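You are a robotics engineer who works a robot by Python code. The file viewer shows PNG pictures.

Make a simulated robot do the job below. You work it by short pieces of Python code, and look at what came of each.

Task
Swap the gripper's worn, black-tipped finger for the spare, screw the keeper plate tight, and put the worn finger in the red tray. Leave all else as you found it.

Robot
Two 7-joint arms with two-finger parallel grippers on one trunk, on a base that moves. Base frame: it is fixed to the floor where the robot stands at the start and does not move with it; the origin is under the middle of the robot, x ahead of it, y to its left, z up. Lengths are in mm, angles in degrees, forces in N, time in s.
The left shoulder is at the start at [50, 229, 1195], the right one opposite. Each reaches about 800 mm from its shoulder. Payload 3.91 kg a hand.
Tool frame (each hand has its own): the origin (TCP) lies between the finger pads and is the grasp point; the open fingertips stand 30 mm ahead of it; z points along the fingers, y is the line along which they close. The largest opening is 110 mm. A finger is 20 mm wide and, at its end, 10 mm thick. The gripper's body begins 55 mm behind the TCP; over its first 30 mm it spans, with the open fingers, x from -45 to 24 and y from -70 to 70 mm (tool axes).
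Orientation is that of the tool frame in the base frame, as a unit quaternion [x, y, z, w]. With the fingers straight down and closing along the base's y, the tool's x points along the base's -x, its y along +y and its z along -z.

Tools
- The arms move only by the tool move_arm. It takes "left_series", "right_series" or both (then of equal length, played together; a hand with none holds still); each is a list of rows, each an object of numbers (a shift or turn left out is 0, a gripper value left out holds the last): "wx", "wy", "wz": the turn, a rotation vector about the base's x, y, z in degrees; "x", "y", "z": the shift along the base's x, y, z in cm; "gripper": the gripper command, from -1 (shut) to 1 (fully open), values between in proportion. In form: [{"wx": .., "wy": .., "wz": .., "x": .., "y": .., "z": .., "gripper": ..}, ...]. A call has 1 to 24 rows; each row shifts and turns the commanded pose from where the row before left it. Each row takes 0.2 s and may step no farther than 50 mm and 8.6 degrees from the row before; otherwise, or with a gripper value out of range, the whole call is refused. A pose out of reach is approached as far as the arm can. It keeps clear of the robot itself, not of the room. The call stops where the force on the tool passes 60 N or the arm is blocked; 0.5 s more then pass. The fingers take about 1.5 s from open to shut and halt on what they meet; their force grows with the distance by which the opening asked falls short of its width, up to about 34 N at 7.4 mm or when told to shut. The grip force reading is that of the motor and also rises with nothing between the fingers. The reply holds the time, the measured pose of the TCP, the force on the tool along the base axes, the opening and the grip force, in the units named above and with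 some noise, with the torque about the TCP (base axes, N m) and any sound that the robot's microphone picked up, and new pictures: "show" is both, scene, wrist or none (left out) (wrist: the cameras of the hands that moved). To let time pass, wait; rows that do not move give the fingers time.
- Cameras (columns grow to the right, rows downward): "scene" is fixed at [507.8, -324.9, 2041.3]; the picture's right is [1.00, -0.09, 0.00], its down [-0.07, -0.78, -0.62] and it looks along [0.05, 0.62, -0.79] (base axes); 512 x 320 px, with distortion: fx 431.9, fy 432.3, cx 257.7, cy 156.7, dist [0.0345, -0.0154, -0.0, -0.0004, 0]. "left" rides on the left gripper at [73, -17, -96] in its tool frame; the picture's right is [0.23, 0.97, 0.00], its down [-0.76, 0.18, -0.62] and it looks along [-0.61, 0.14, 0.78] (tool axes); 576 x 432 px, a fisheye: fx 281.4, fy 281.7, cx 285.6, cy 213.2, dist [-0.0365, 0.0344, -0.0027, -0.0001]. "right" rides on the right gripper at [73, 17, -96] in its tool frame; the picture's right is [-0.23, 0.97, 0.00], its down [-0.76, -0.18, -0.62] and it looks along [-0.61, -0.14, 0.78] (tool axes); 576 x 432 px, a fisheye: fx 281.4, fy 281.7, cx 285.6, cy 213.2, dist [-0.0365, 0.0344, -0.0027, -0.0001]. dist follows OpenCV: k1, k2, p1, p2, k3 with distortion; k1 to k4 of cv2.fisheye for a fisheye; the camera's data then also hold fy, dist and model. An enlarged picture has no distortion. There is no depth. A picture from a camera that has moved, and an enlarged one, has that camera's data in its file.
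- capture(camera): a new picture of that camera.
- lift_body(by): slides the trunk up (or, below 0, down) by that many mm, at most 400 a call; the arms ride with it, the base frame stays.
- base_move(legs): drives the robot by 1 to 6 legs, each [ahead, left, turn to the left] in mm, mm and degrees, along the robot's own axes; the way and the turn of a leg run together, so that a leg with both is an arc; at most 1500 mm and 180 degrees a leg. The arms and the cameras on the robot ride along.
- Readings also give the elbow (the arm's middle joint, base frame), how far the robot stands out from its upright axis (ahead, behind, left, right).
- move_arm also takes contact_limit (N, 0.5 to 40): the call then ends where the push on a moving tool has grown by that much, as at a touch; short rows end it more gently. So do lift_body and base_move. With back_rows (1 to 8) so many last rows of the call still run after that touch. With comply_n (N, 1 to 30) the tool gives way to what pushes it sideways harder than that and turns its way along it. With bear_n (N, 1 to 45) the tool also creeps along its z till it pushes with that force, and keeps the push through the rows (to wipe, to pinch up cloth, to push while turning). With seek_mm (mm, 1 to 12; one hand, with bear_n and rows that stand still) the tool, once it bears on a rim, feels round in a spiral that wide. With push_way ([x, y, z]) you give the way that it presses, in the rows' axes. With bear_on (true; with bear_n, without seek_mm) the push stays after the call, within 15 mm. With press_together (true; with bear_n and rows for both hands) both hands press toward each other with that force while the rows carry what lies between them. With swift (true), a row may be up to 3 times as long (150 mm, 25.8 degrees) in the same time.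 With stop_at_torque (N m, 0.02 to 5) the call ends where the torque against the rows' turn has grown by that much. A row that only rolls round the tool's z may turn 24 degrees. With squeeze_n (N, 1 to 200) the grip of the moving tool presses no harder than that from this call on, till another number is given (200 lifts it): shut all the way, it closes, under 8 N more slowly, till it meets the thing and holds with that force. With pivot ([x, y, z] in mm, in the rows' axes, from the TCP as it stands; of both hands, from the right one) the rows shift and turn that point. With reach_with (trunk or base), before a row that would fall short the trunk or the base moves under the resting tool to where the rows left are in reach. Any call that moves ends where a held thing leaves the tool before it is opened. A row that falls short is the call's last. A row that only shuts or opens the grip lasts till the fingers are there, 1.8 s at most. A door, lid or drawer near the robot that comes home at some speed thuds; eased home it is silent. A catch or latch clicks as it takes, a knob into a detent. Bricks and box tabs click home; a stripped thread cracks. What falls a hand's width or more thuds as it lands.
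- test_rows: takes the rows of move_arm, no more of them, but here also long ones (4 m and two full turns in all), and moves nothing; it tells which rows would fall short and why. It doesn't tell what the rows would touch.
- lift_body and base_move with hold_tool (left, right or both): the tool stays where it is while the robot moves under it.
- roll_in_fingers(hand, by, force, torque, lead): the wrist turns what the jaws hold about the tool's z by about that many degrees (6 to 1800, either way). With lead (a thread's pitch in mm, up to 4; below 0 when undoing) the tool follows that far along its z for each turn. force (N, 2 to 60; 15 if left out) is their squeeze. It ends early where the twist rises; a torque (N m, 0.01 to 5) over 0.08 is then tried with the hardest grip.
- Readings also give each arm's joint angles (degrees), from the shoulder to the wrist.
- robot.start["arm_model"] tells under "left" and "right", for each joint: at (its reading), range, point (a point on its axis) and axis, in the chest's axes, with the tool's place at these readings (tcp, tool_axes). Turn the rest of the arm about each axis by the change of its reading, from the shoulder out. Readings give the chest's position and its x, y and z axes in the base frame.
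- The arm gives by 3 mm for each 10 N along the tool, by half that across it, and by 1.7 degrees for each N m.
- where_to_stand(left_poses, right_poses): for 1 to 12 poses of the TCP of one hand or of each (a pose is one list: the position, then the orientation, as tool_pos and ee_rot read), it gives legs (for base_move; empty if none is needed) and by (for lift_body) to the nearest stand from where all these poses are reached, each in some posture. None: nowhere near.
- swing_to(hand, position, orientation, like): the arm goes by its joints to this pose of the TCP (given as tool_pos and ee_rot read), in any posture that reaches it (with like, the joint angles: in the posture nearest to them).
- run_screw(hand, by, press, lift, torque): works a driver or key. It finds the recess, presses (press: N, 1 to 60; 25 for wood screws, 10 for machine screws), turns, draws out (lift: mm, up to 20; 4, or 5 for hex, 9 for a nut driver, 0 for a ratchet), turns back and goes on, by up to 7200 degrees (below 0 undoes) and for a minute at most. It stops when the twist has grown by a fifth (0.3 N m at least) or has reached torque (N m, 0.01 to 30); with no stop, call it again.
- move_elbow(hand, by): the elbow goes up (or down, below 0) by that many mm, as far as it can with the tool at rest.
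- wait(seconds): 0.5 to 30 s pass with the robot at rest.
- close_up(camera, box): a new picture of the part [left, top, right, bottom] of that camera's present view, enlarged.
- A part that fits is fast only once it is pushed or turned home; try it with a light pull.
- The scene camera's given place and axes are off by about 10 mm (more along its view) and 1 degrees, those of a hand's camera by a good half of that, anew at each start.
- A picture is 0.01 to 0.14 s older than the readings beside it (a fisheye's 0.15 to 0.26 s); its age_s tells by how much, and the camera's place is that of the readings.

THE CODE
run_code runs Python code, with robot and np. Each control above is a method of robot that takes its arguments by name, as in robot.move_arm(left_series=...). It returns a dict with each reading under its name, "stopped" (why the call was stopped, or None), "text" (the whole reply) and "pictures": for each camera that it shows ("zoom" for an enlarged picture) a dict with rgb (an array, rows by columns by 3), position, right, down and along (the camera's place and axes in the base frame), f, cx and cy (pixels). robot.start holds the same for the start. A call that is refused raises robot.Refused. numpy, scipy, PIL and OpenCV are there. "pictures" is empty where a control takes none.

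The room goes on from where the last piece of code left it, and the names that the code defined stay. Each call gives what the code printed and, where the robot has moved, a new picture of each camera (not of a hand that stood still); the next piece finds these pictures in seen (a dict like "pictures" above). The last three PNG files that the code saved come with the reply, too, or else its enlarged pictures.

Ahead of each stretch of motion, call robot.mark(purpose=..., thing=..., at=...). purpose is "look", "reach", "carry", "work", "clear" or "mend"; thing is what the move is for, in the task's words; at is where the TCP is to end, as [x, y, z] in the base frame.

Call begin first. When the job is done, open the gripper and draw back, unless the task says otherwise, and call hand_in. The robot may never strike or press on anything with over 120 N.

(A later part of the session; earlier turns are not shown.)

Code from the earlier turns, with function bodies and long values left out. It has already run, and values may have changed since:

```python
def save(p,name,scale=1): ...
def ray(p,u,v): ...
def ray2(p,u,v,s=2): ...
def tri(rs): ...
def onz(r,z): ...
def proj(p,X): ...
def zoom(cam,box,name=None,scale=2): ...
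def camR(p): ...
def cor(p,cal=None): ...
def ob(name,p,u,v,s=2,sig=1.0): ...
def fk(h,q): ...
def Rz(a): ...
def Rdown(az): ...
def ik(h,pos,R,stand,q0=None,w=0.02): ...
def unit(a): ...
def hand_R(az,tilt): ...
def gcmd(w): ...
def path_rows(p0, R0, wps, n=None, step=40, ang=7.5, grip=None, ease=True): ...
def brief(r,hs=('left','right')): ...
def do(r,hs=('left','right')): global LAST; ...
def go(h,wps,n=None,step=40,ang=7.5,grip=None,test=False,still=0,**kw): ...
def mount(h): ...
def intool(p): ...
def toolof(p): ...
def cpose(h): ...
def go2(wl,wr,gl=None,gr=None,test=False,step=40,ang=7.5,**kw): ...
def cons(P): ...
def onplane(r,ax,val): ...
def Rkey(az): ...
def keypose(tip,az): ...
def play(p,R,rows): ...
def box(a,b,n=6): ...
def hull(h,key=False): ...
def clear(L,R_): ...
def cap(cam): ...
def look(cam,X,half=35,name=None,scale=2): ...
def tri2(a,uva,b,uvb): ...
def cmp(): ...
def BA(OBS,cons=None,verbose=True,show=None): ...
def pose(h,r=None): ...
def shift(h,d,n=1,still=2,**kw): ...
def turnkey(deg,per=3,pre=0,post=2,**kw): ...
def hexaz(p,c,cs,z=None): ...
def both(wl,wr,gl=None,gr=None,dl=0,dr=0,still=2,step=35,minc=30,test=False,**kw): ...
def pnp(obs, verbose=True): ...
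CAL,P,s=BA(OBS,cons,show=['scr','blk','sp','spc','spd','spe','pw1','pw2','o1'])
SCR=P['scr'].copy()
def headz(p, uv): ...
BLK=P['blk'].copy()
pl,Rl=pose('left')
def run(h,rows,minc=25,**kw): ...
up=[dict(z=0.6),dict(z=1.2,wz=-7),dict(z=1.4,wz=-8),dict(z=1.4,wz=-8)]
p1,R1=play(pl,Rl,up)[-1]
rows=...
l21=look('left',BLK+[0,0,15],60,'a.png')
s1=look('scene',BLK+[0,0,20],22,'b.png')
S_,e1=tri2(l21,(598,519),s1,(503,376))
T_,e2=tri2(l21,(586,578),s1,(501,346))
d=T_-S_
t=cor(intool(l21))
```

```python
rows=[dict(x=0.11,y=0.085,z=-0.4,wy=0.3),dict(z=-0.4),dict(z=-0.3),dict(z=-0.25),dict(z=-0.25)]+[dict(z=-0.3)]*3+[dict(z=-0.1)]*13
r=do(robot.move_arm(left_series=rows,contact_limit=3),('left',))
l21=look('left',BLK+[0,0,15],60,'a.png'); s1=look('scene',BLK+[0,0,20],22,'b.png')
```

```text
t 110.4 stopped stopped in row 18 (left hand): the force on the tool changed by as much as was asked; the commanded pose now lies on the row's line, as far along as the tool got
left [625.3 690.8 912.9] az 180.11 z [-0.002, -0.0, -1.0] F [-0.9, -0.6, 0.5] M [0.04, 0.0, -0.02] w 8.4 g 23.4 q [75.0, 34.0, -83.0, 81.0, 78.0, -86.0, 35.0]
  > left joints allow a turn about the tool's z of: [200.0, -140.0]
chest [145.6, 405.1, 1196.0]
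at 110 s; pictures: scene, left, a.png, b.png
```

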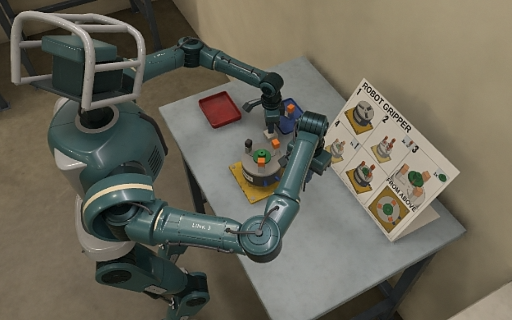

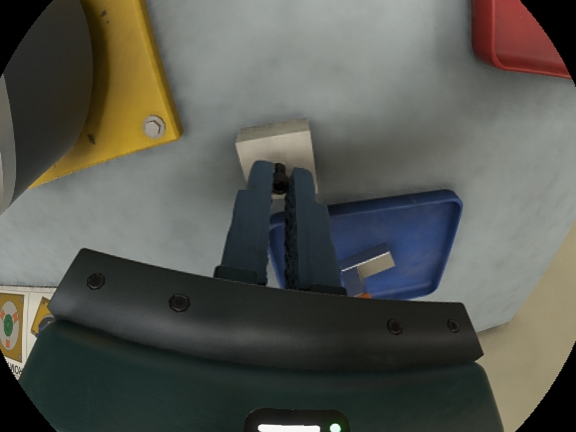

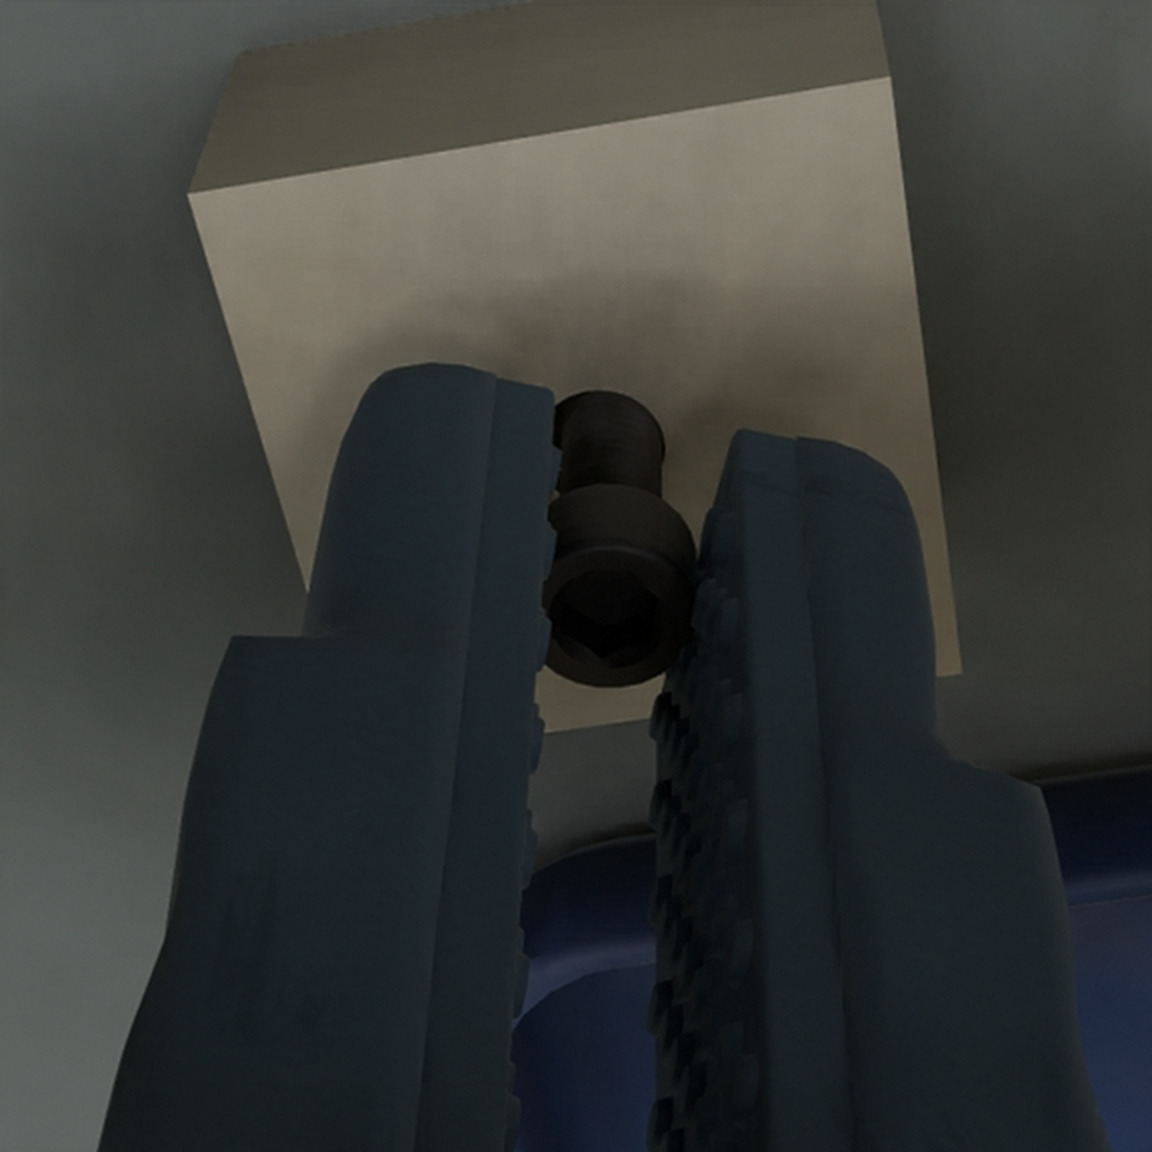

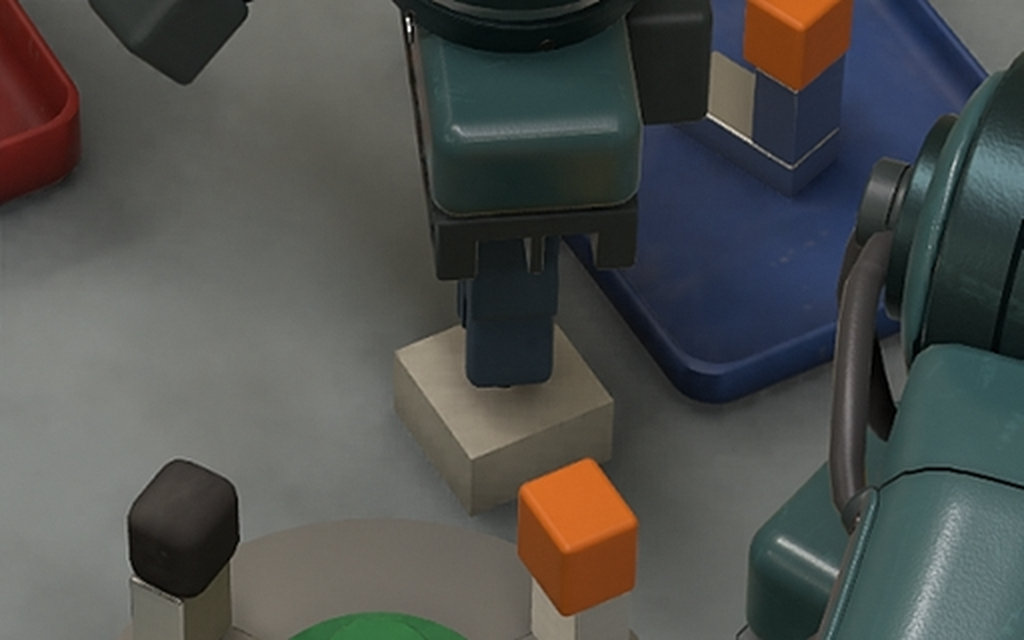

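```python
robot.mark(purpose='clear',thing='keeper plate screw',at=(BLK+[0,0,100]).tolist())
r=do(robot.move_arm(left_series=[dict(gripper=gcmd(22))],squeeze_n=200),('left',))
robot.mark(purpose='reach',thing='keeper plate',at=[float(SCR[0]),float(SCR[1]),992])
pl,Rl=pose('left')
rows=path_rows(pl,Rl,[(pl+[0,0,45],Rl),([615,660,1030],Rdown(165)),([597,590,1052],Rdown(150)),([SCR[0],SCR[1]+4,1046],Rdown(143)),([SCR[0]-.5,SCR[1]-1,1016],Rdown(143))],step=32,grip=36)+[{}]*2
r=run('left',rows)
l22=zoom('left',[150,0,400,230],'a.png'); s1=look('scene',BLK+[0,0,20],22,'b.png')
```

```text
t 110.9 stopped None
left [625.3 690.8 912.9] az 180.11 z [-0.002, -0.0, -1.0] F [0.1, -0.5, 0.0] M [-0.02, -0.01, 0.0] w 21.6 g 0.1 q [75.0, 34.0, -83.0, 81.0, 78.0, -86.0, 35.0]
  > left_mean force: [-0.33, 0.18, 0.04]
  > right_mean force: [-0.05, -0.34, 0.0]
  > left joints allow a turn about the tool's z of: [200.0, -140.0]
chest [145.7, 405.1, 1196.1]
12 44 every row is in reach
t 113.5 stopped None
left [ 574.7  519.7 1015.7] az 142.66 z [0.0006, 0.0019, -1.0] F [0.5, -0.4, 1.3] M [-0.01, -0.04, 0.03] w 35.5 g 0.0 q [84.0, 18.0, -81.0, 94.0, 85.0, -98.0, 26.0]
  > left_mean force: [0.45, -0.3, -0.58]
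  > right_mean force: [-0.11, 0.16, -0.78]
  > left joints allow a turn about the tool's z of: [190.0, -150.0]
chest [146.2, 404.9, 1195.2]
at 114 s; pictures: scene, left, a.png, b.png
```

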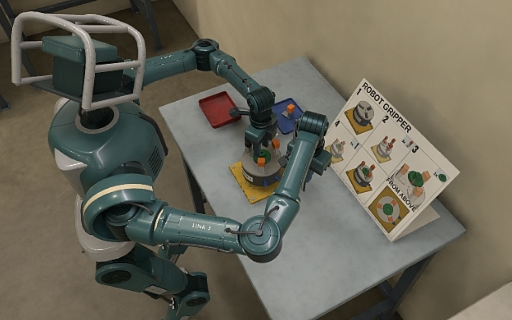

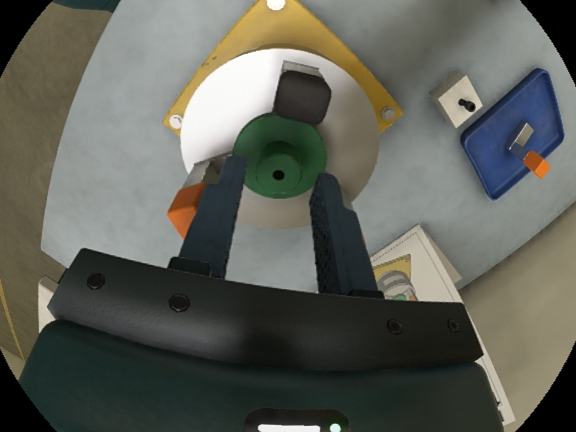

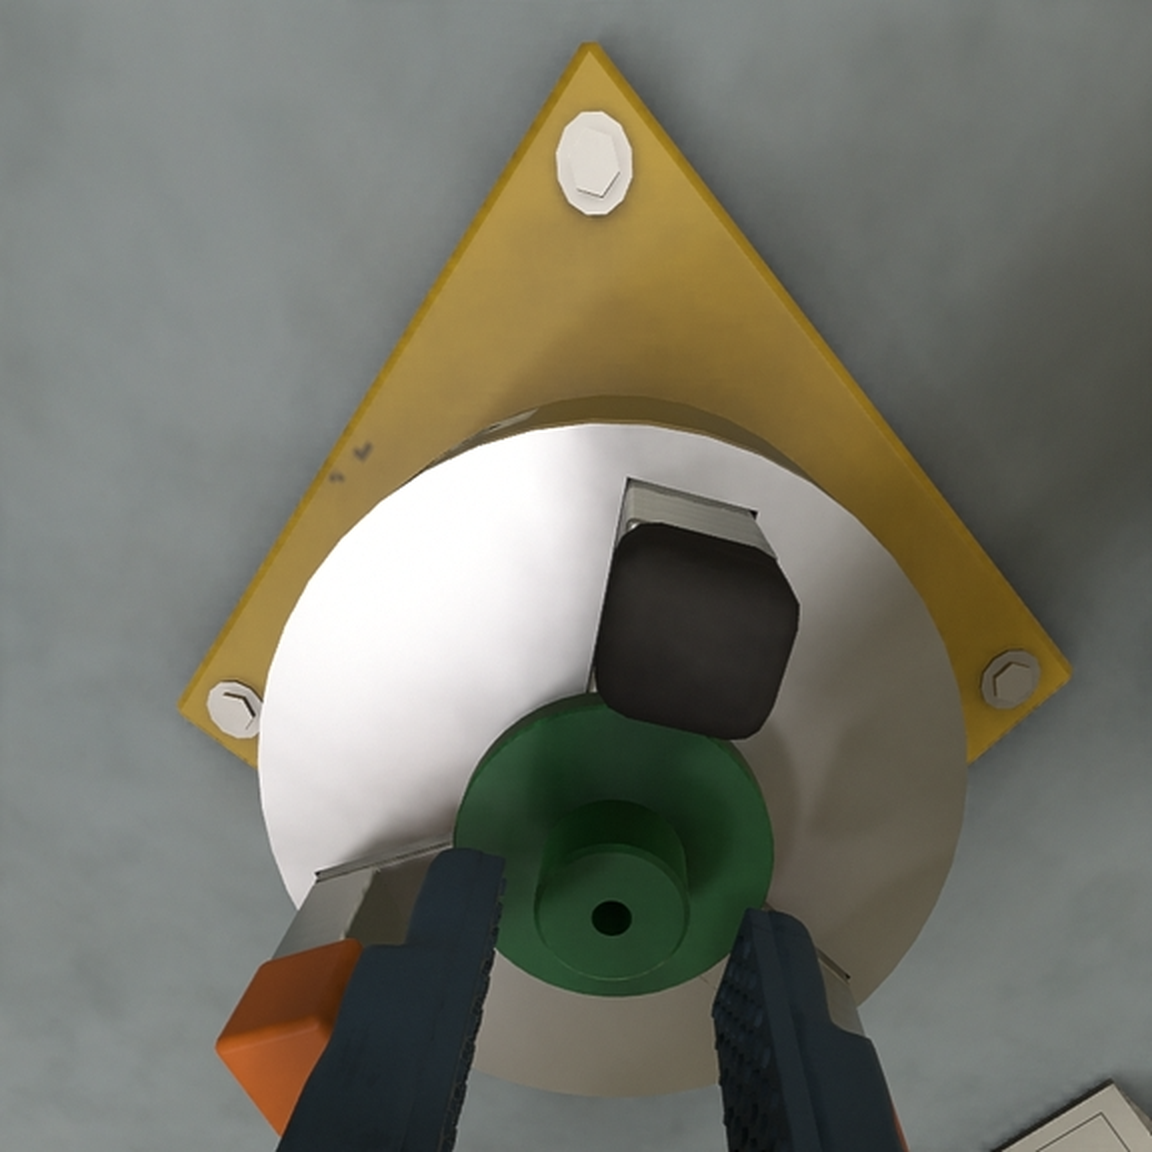

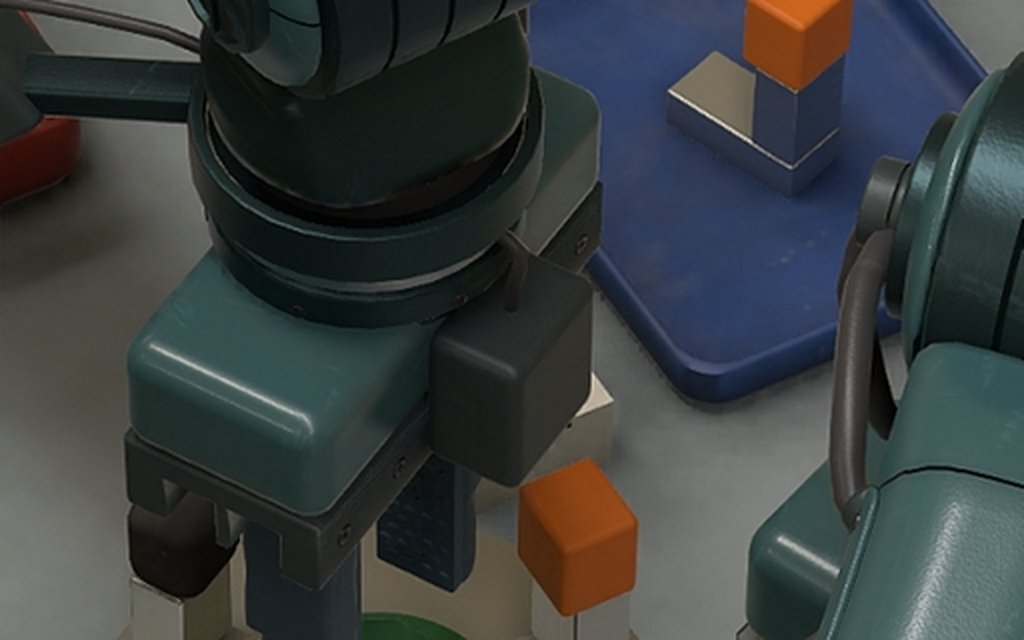

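```python
t,R=pnp([('b1',l22,594,162),('b2',l22,233,709),('b4',l22,1014,679),('m2',l22,363,452),('pw1',l22,627,477),('pw2',l22,759,511),('pa1',l22,314,873),('pb2',l22,851,977)])
H=t+R@onplane(ray2(cor(intool(l22)),611,918),2,t[2]-977.0); print('hole',H,H-t)
d=np.array([H[0],H[1],993])-t
r=shift('left',d,3,still=2,contact_limit=5)
l23=look('left',SCR+[0,0,-6],60,'a.png')
r=do(robot.move_arm(left_series=[dict(gripper=-1)]),('left',))
l24=zoom('left',[150,0,400,230],'b.png'); PLATE_READ=pose('left')
```

```text
pnp left [ 576.54  521.01 1015.99] d [-0.03 -0.01 -0.01  1.3  -0.12 -1.05] res [0.32 0.84 1.05 0.78 0.6  0.34 0.51 0.17] vs reading [1.84 1.31 0.29]
hole [577.9 519.4 977. ] [  1.36  -1.61 -38.99]
t 115.0 stopped None
left [577.1 517.5 993.2] az 142.66 z [0.0006, 0.0019, -1.0] F [0.5, -0.3, -0.6] M [0.03, -0.01, 0.01] w 35.5 g 0.0 q [82.0, 17.0, -82.0, 93.0, 83.0, -96.0, 26.0]
  > left_mean force: [0.38, 0.03, -0.08]
  > right_mean force: [-0.11, 0.56, -0.22]
  > left joints allow a turn about the tool's z of: [190.0, -150.0]
chest [146.3, 405.1, 1195.2]
t 115.6 stopped None
left [578.5 517.4 993.2] az 142.66 z [0.0006, 0.0019, -1.0] F [0.0, -0.4, 0.1] M [0.01, -0.05, -0.01] w 25.2 g 34.1 q [82.0, 17.0, -82.0, 93.0, 83.0, -96.0, 26.0]
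  > left_mean force: [-0.18, 0.05, 0.16]
  > right_mean force: [0.14, -0.35, -0.23]
  > left joints allow a turn about the tool's z of: [190.0, -150.0]
chest [146.4, 405.1, 1195.2]
at 116 s; pictures: scene, left, a.png, b.png
```

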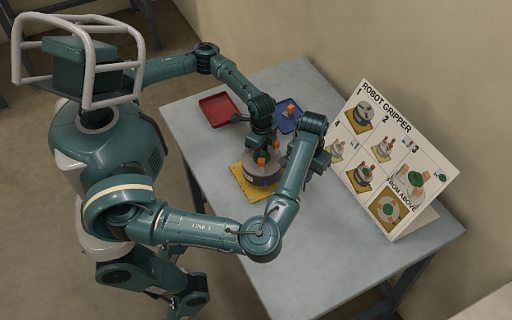

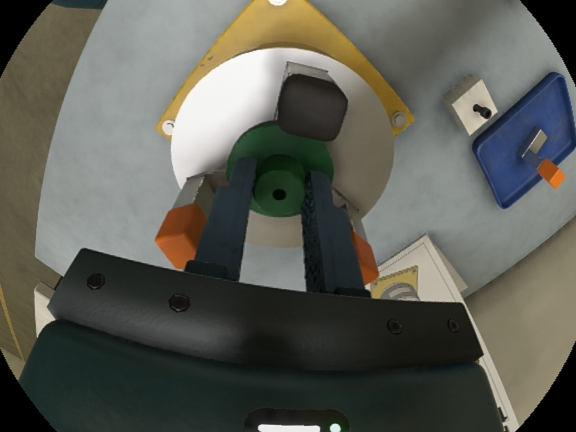

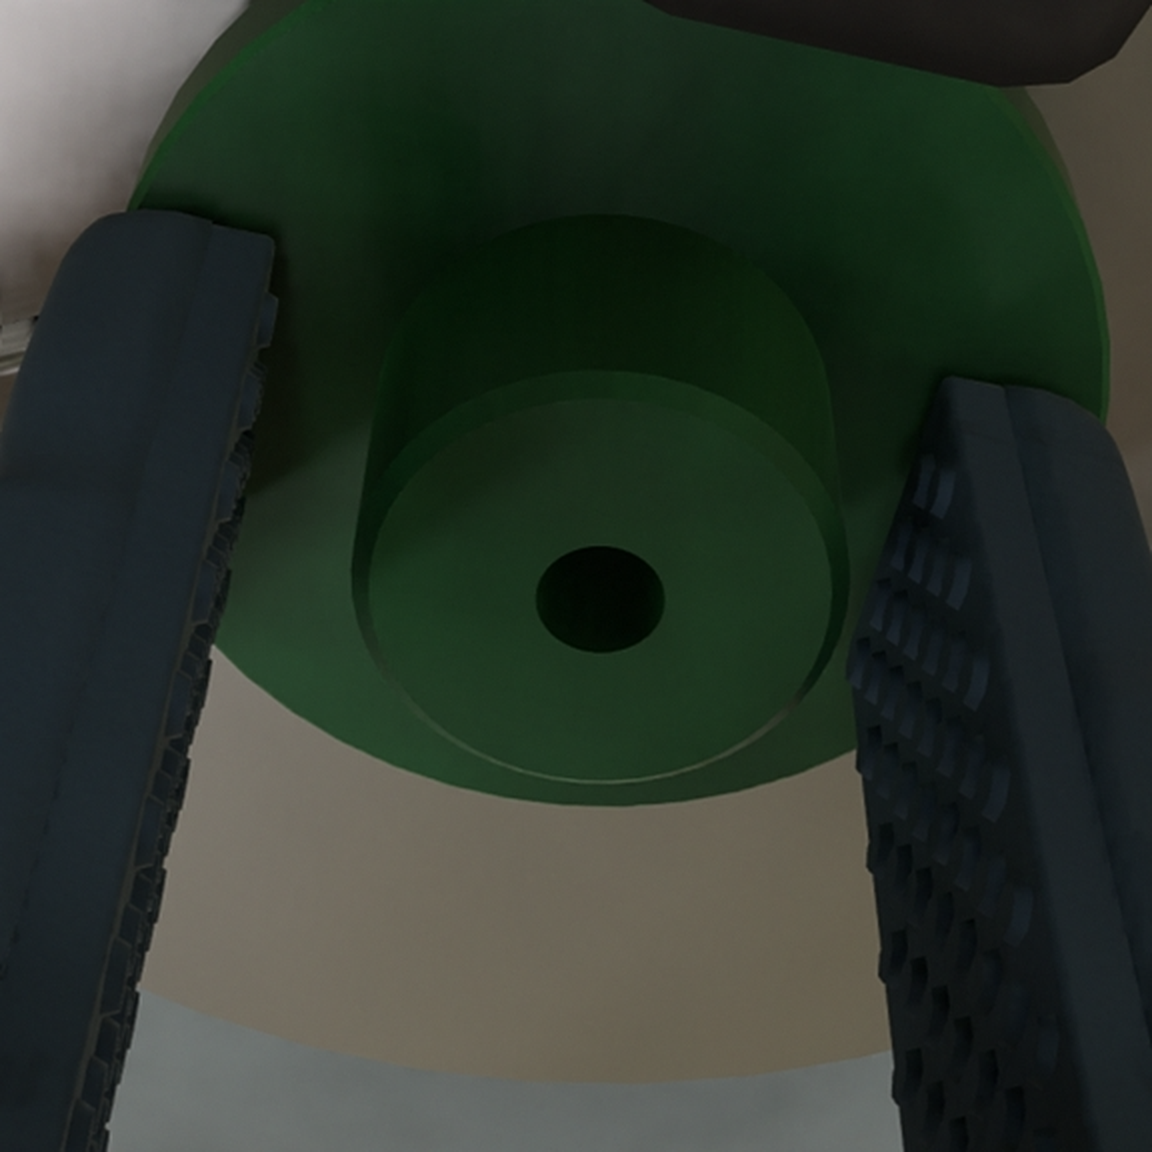

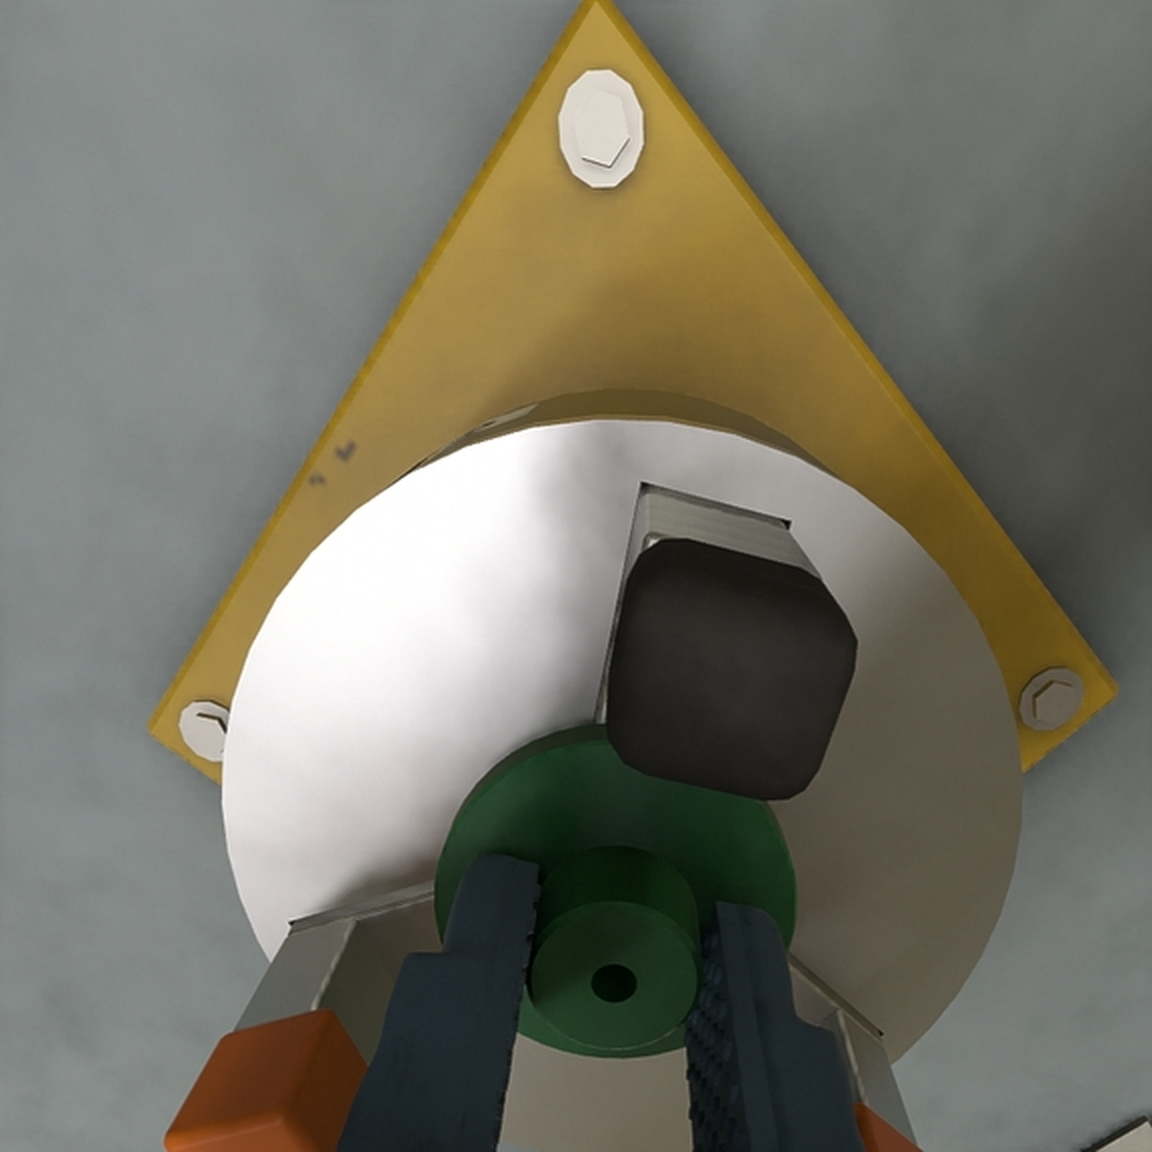

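```python
t,R=pnp([('b1',l24,601,128),('b4',l24,1055,699),('m2',l24,346,451),('pw1',l24,641,481),('pw2',l24,792,520),('pa1',l24,287,921),('pb2',l24,884,1035)])
robot.mark(purpose='carry',thing='keeper plate',at=[515,685,894])
pl,Rl=pose('left')
up=[dict(z=1),dict(z=2),dict(z=2),dict(z=1.6),dict(z=0.8)]
rows=up+path_rows(pl+[0,0,74],Rl,[([572,560,1070],Rdown(143)),([540,655,1052],Rdown(143)),([518,683,985],Rdown(143)),([515,685,915],Rdown(143))],step=32)
r=run('left',rows)
r=do(robot.move_arm(left_series=[dict(z=-0.45)]*3+[dict(z=-0.12)]*12,contact_limit=3),('left',))
l25=look('left',[515,685,875],80,'a.png'); s2=look('scene',SCR+[0,0,-30],22,'b.png'); r16=look('right',SCR+[-15,10,-30],40,'c.png')
```

```text
pnp left [577.85 518.4  993.35] d [-0.03  0.01  0.01 -0.11  0.79  0.1 ] res [0.44 0.93 0.91 0.37 0.27 0.51 0.79] vs reading [-0.65  1.    0.15]
15 42 every row is in reach
t 119.1 stopped None
left [514.1 684.8 915.5] az 143.17 z [-0.0006, 0.0044, -1.0] F [-0.2, -1.0, -0.7] M [-0.01, 0.03, -0.01] w 25.2 g 34.1 q [73.0, 49.0, -87.0, 110.0, 76.0, -85.0, 13.0]
  > left joints allow a turn about the tool's z of: [180.0, -160.0]
chest [145.7, 406.1, 1198.2]
t 122.3 stopped stopped in row 14 (left hand): the force on the tool changed by as much as was asked; the commanded pose now lies on the row's line, as far along as the tool got
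left [514.3 684.3 891. ] az 143.17 z [0.0013, 0.0038, -1.0] F [0.6, 0.2, 0.0] M [-0.02, 0.01, 0.0] w 25.2 g 34.1 q [71.0, 48.0, -88.0, 109.0, 74.0, -83.0, 12.0]
  > left joints allow a turn about the tool's z of: [180.0, -160.0]
chest [145.6, 406.1, 1198.2]
at 122 s; pictures: scene, left, a.png, b.png, c.png
```

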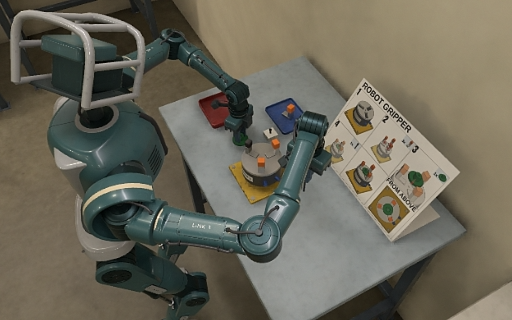

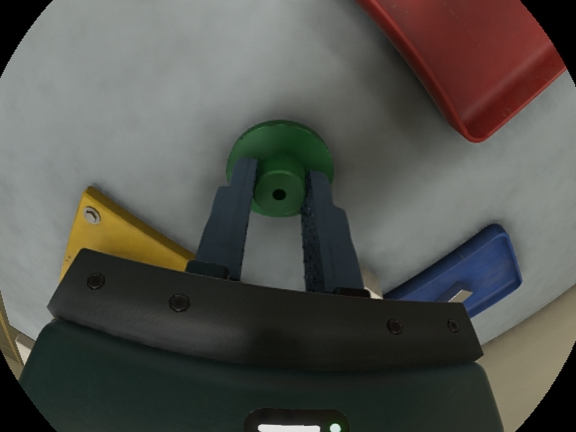

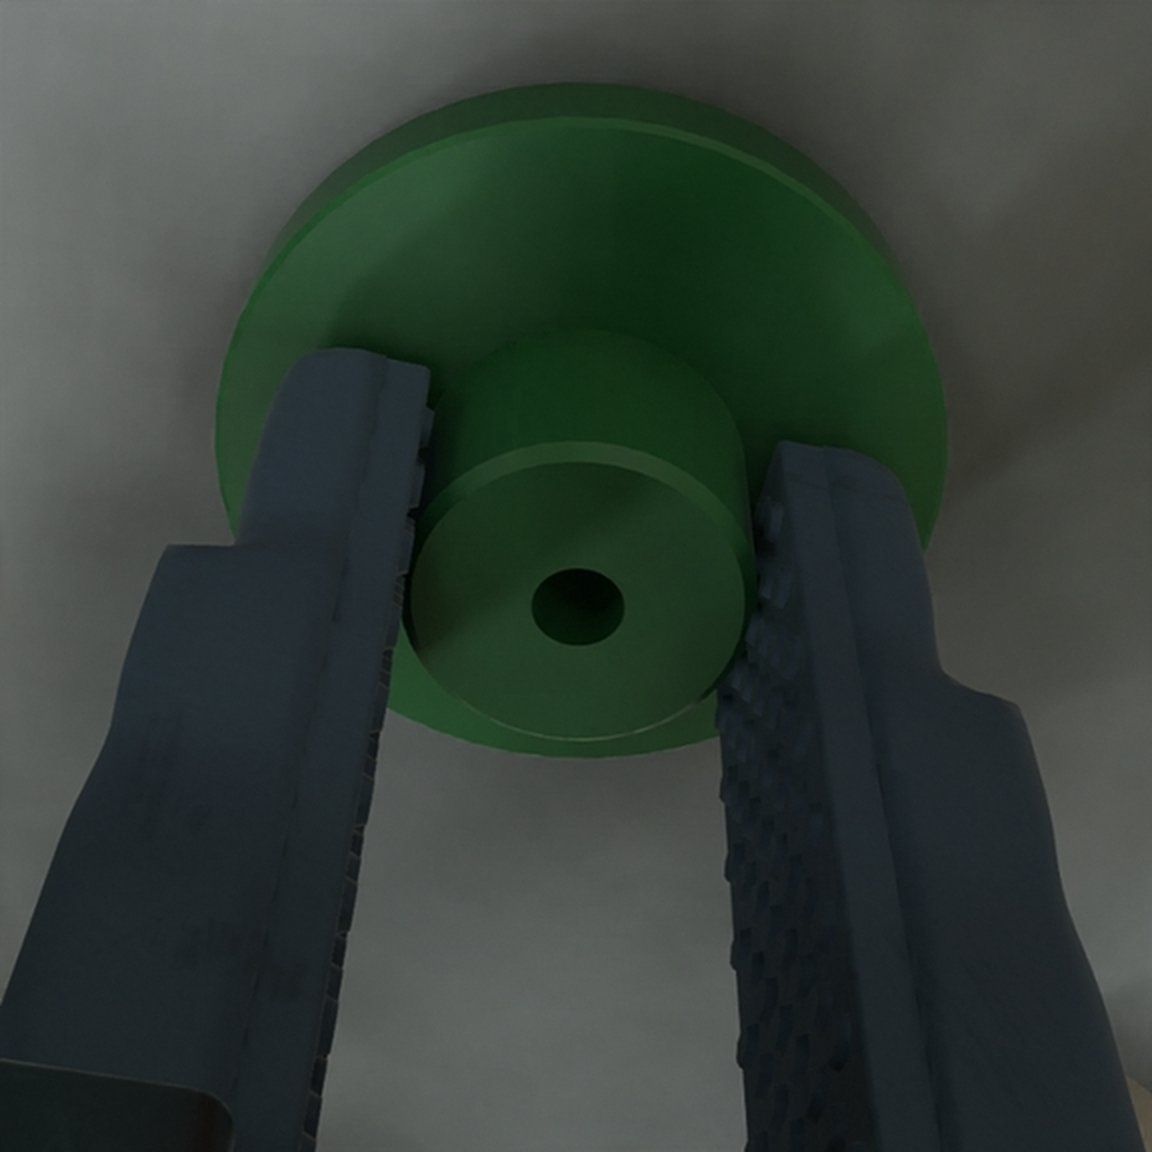

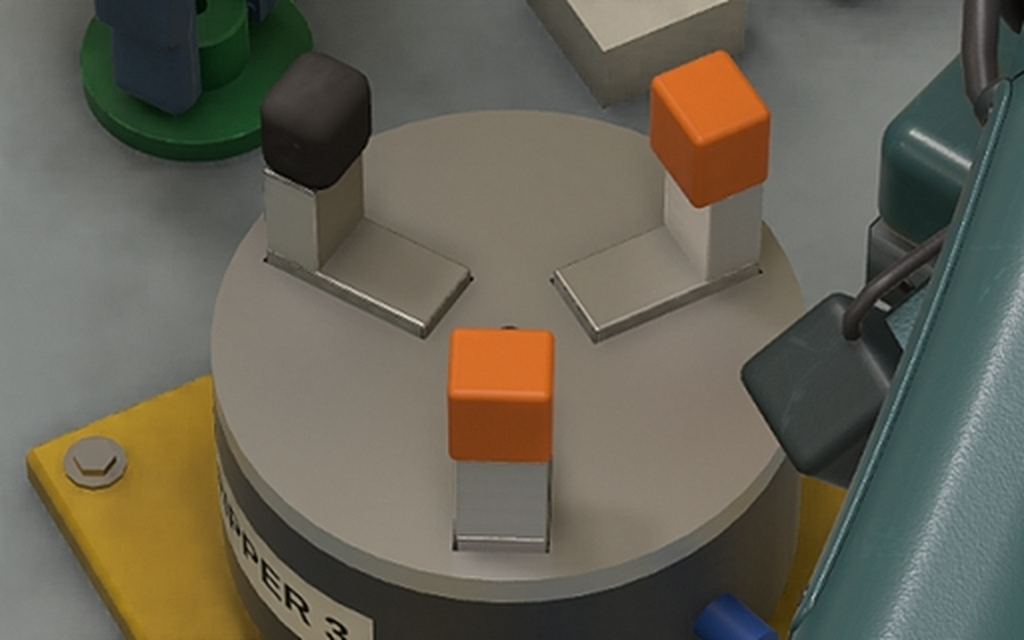

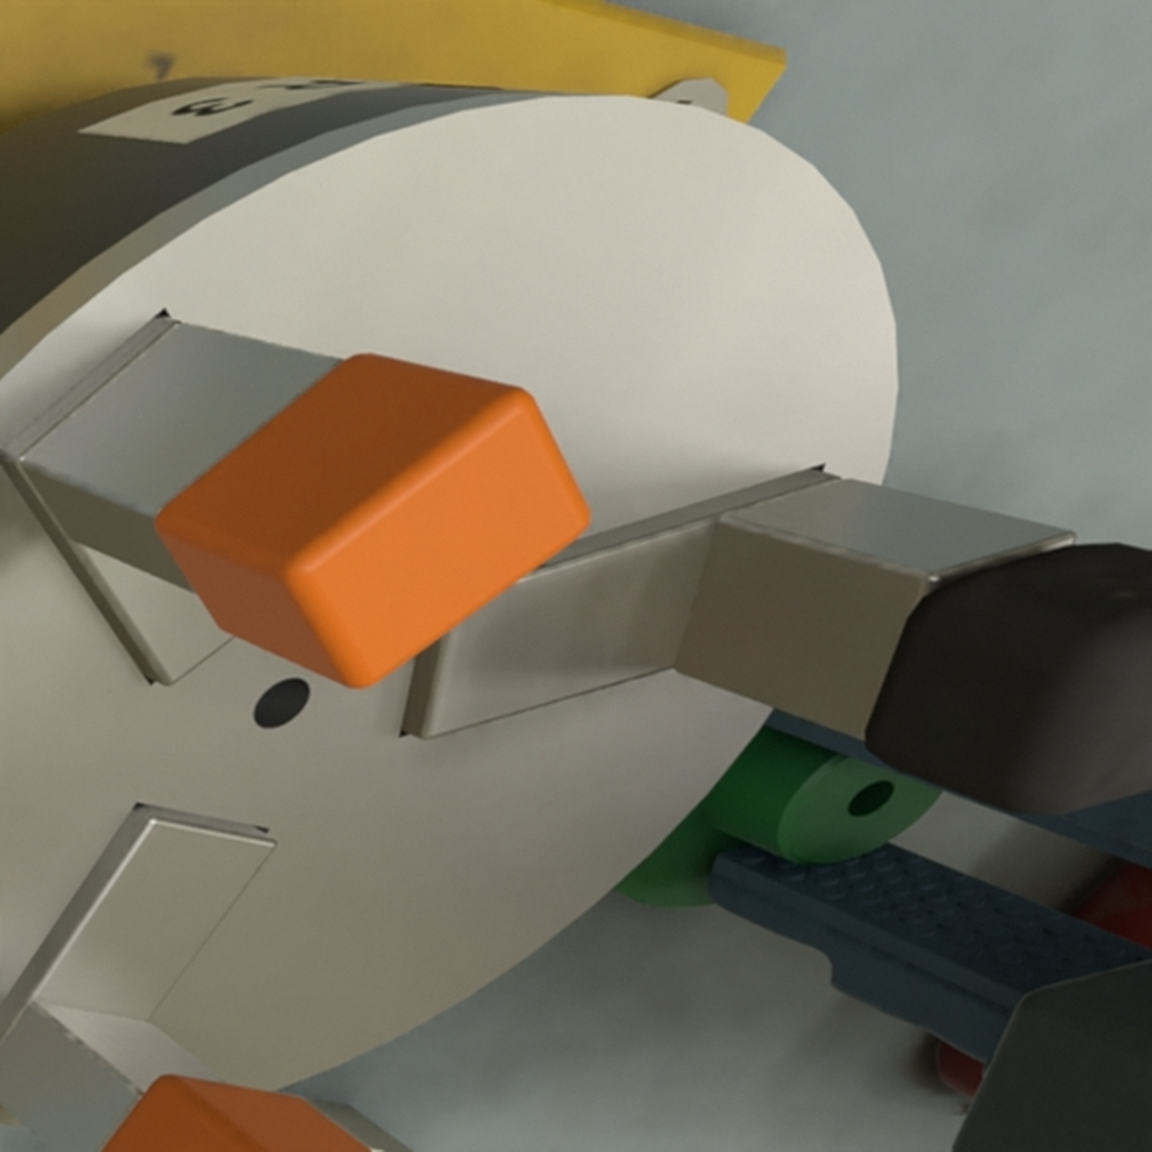

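```python
PLATE_T=(pose('left'),cpose('left'))
robot.mark(purpose='clear',thing='keeper plate',at=[515,685,940])
r=do(robot.move_arm(left_series=[dict(gripper=gcmd(36))]),('left',))
d=P['pw2']-P['pw1']; PAZ=np.degrees(np.arctan2(d[1],d[0]))+90; m=(P['pw1']+P['pw2'])/2-SCR; print(PAZ,np.degrees(np.arctan2(m[1],m[0])),np.hypot(*m[:2]),np.linalg.norm(d))
PAZ=142.8; ER=Rz(PAZ)[:,0]; WF=SCR*[1,1,0]+49.5*ER
robot.mark(purpose='reach',thing='worn finger',at=(WF+[0,0,1006]).tolist())
pl,Rl=pose('left')
rows=path_rows(pl,Rl,[(pl+[0,0,50],Rl),([520,660,1025],Rdown(PAZ)),([530,600,1054],Rdown(PAZ)),(WF+[0,0,1044],Rdown(PAZ))],step=32,grip=34)+[{}]*2
r=run('left',rows)
l26=zoom('left',[160,20,400,260],'a.png')
```

```text
t 122.8 stopped None
left [514.3 684.3 891. ] az 143.17 z [0.0013, 0.0038, -1.0] F [-0.5, -0.8, -0.1] M [0.02, 0.03, -0.01] w 36.2 g 0.0 q [71.0, 48.0, -88.0, 109.0, 74.0, -83.0, 12.0]
  > left_mean force: [0.01, 0.05, -0.17]
  > right_mean force: [0.16, 0.07, 0.18]
  > left joints allow a turn about the tool's z of: [180.0, -160.0]
chest [145.7, 406.1, 1198.2]
142.77838279444515 142.7408983585379 58.1638341199969 20.54844058702952
11 93 every row is in reach
t 125.2 stopped None
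left [ 537.8  550.5 1045.1] az 142.91 z [-0.0038, -0.0051, -1.0] F [0.1, 0.9, 0.2] M [-0.02, 0.02, 0.01] w 33.2 g 0.1 q [87.0, 26.0, -80.0, 105.0, 90.0, -99.0, 30.0]
  > left_mean force: [0.28, 0.27, -0.53]
  > right_mean force: [0.44, 0.73, -0.28]
  > left joints allow a turn about the tool's z of: [200.0, -140.0]
chest [145.3, 406.2, 1197.1]
at 125 s; pictures: scene, left, a.png
```

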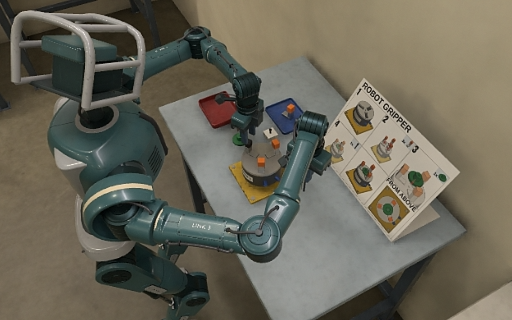

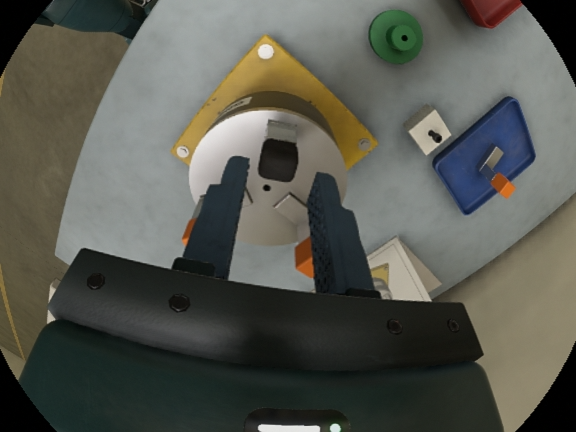

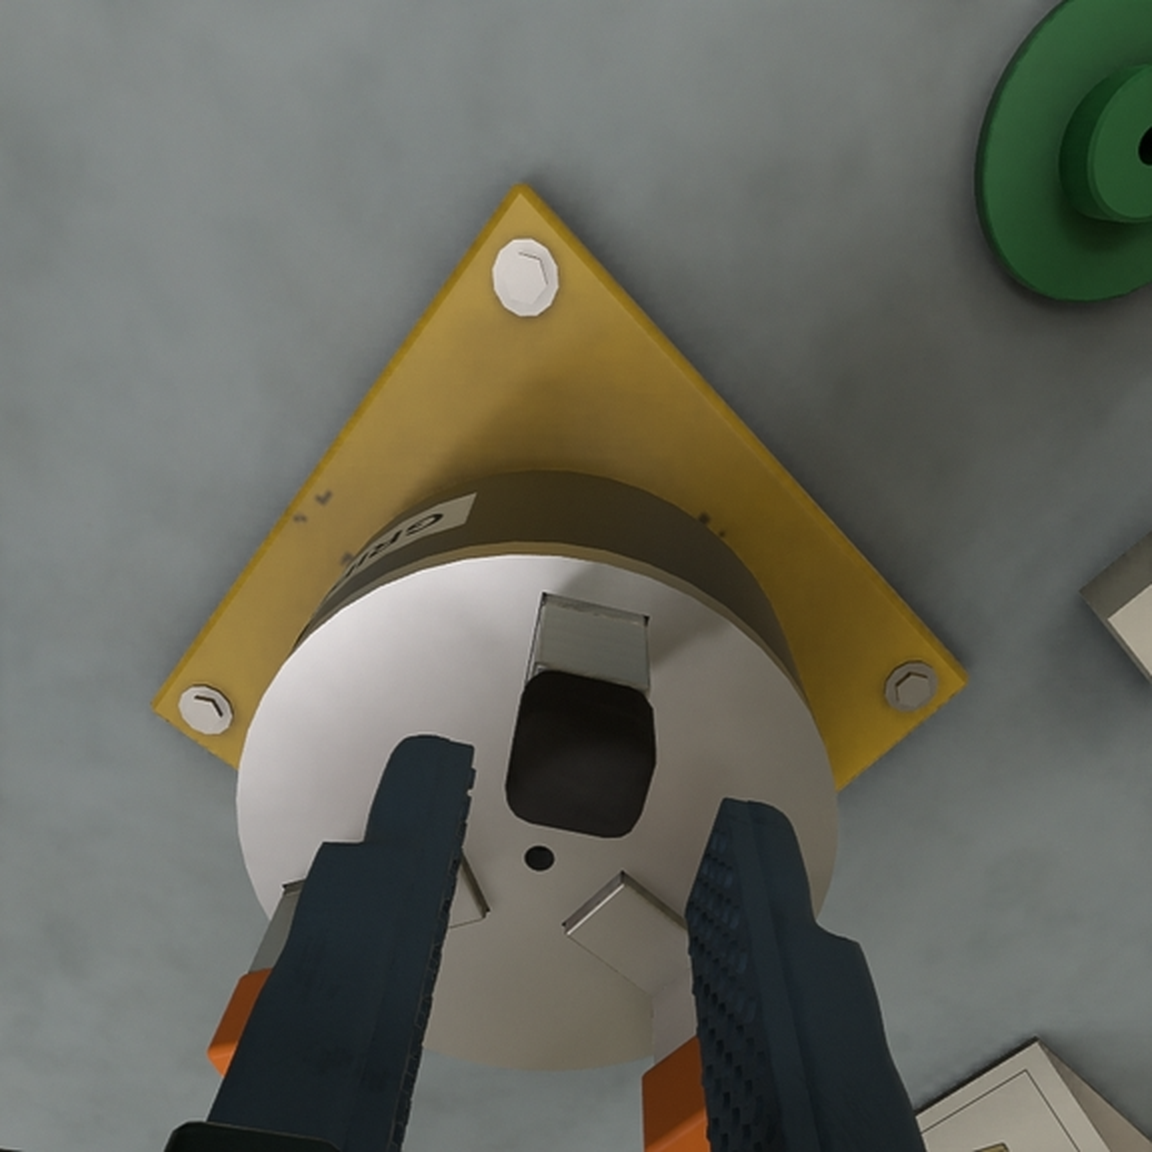

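```python
t,R=pnp([('b1',l26,525,278),('b2',l26,204,711),('b4',l26,913,687),('m2',l26,323,497),('pw1',l26,542,592),('pw2',l26,650,616),('pa1',l26,282,885)])
def world(p,t,R,u,v,z):
    o,d=ray2(cor(intool(p)),u,v); return onz((t+R@o,R@d),z)
P['hole']=world(l26,t,R,539,858,947.5); print('thread hole',P['hole'],SCR)
l27=zoom('left',[355,0,470,165],'b.png'); T27=(t,R)
rows=path_rows(t,R,[(WF+[0,0,1008],Rdown(PAZ))],n=3)+[{}]*2
r=run('left',rows)
l28=zoom('left',[160,20,400,260],'a.png')
```

```text
pnp left [ 539.01  550.83 1044.99] d [ 0.02 -0.02 -0.04  1.56 -0.58 -0.31] res [0.45 0.17 0.91 0.17 0.33 0.56 0.49] vs reading [ 1.21  0.33 -0.11]
thread hole [577.63 519.52 947.5 ] [577.44 519.55 983.04]
5 94 every row is in reach
t 126.2 stopped None
left [ 536.3  549.  1007.6] az 142.91 z [-0.0032, -0.0032, -1.0] F [0.0, 0.0, -0.2] M [-0.02, 0.01, 0.0] w 33.2 g 0.1 q [84.0, 26.0, -82.0, 106.0, 86.0, -96.0, 30.0]
  > left_mean force: [0.0, -0.51, -0.56]
  > right_mean force: [0.23, 0.13, -0.03]
  > left joints allow a turn about the tool's z of: [200.0, -140.0]
chest [145.4, 405.9, 1197.1]
at 126 s; pictures: scene, left, b.png, a.png
```

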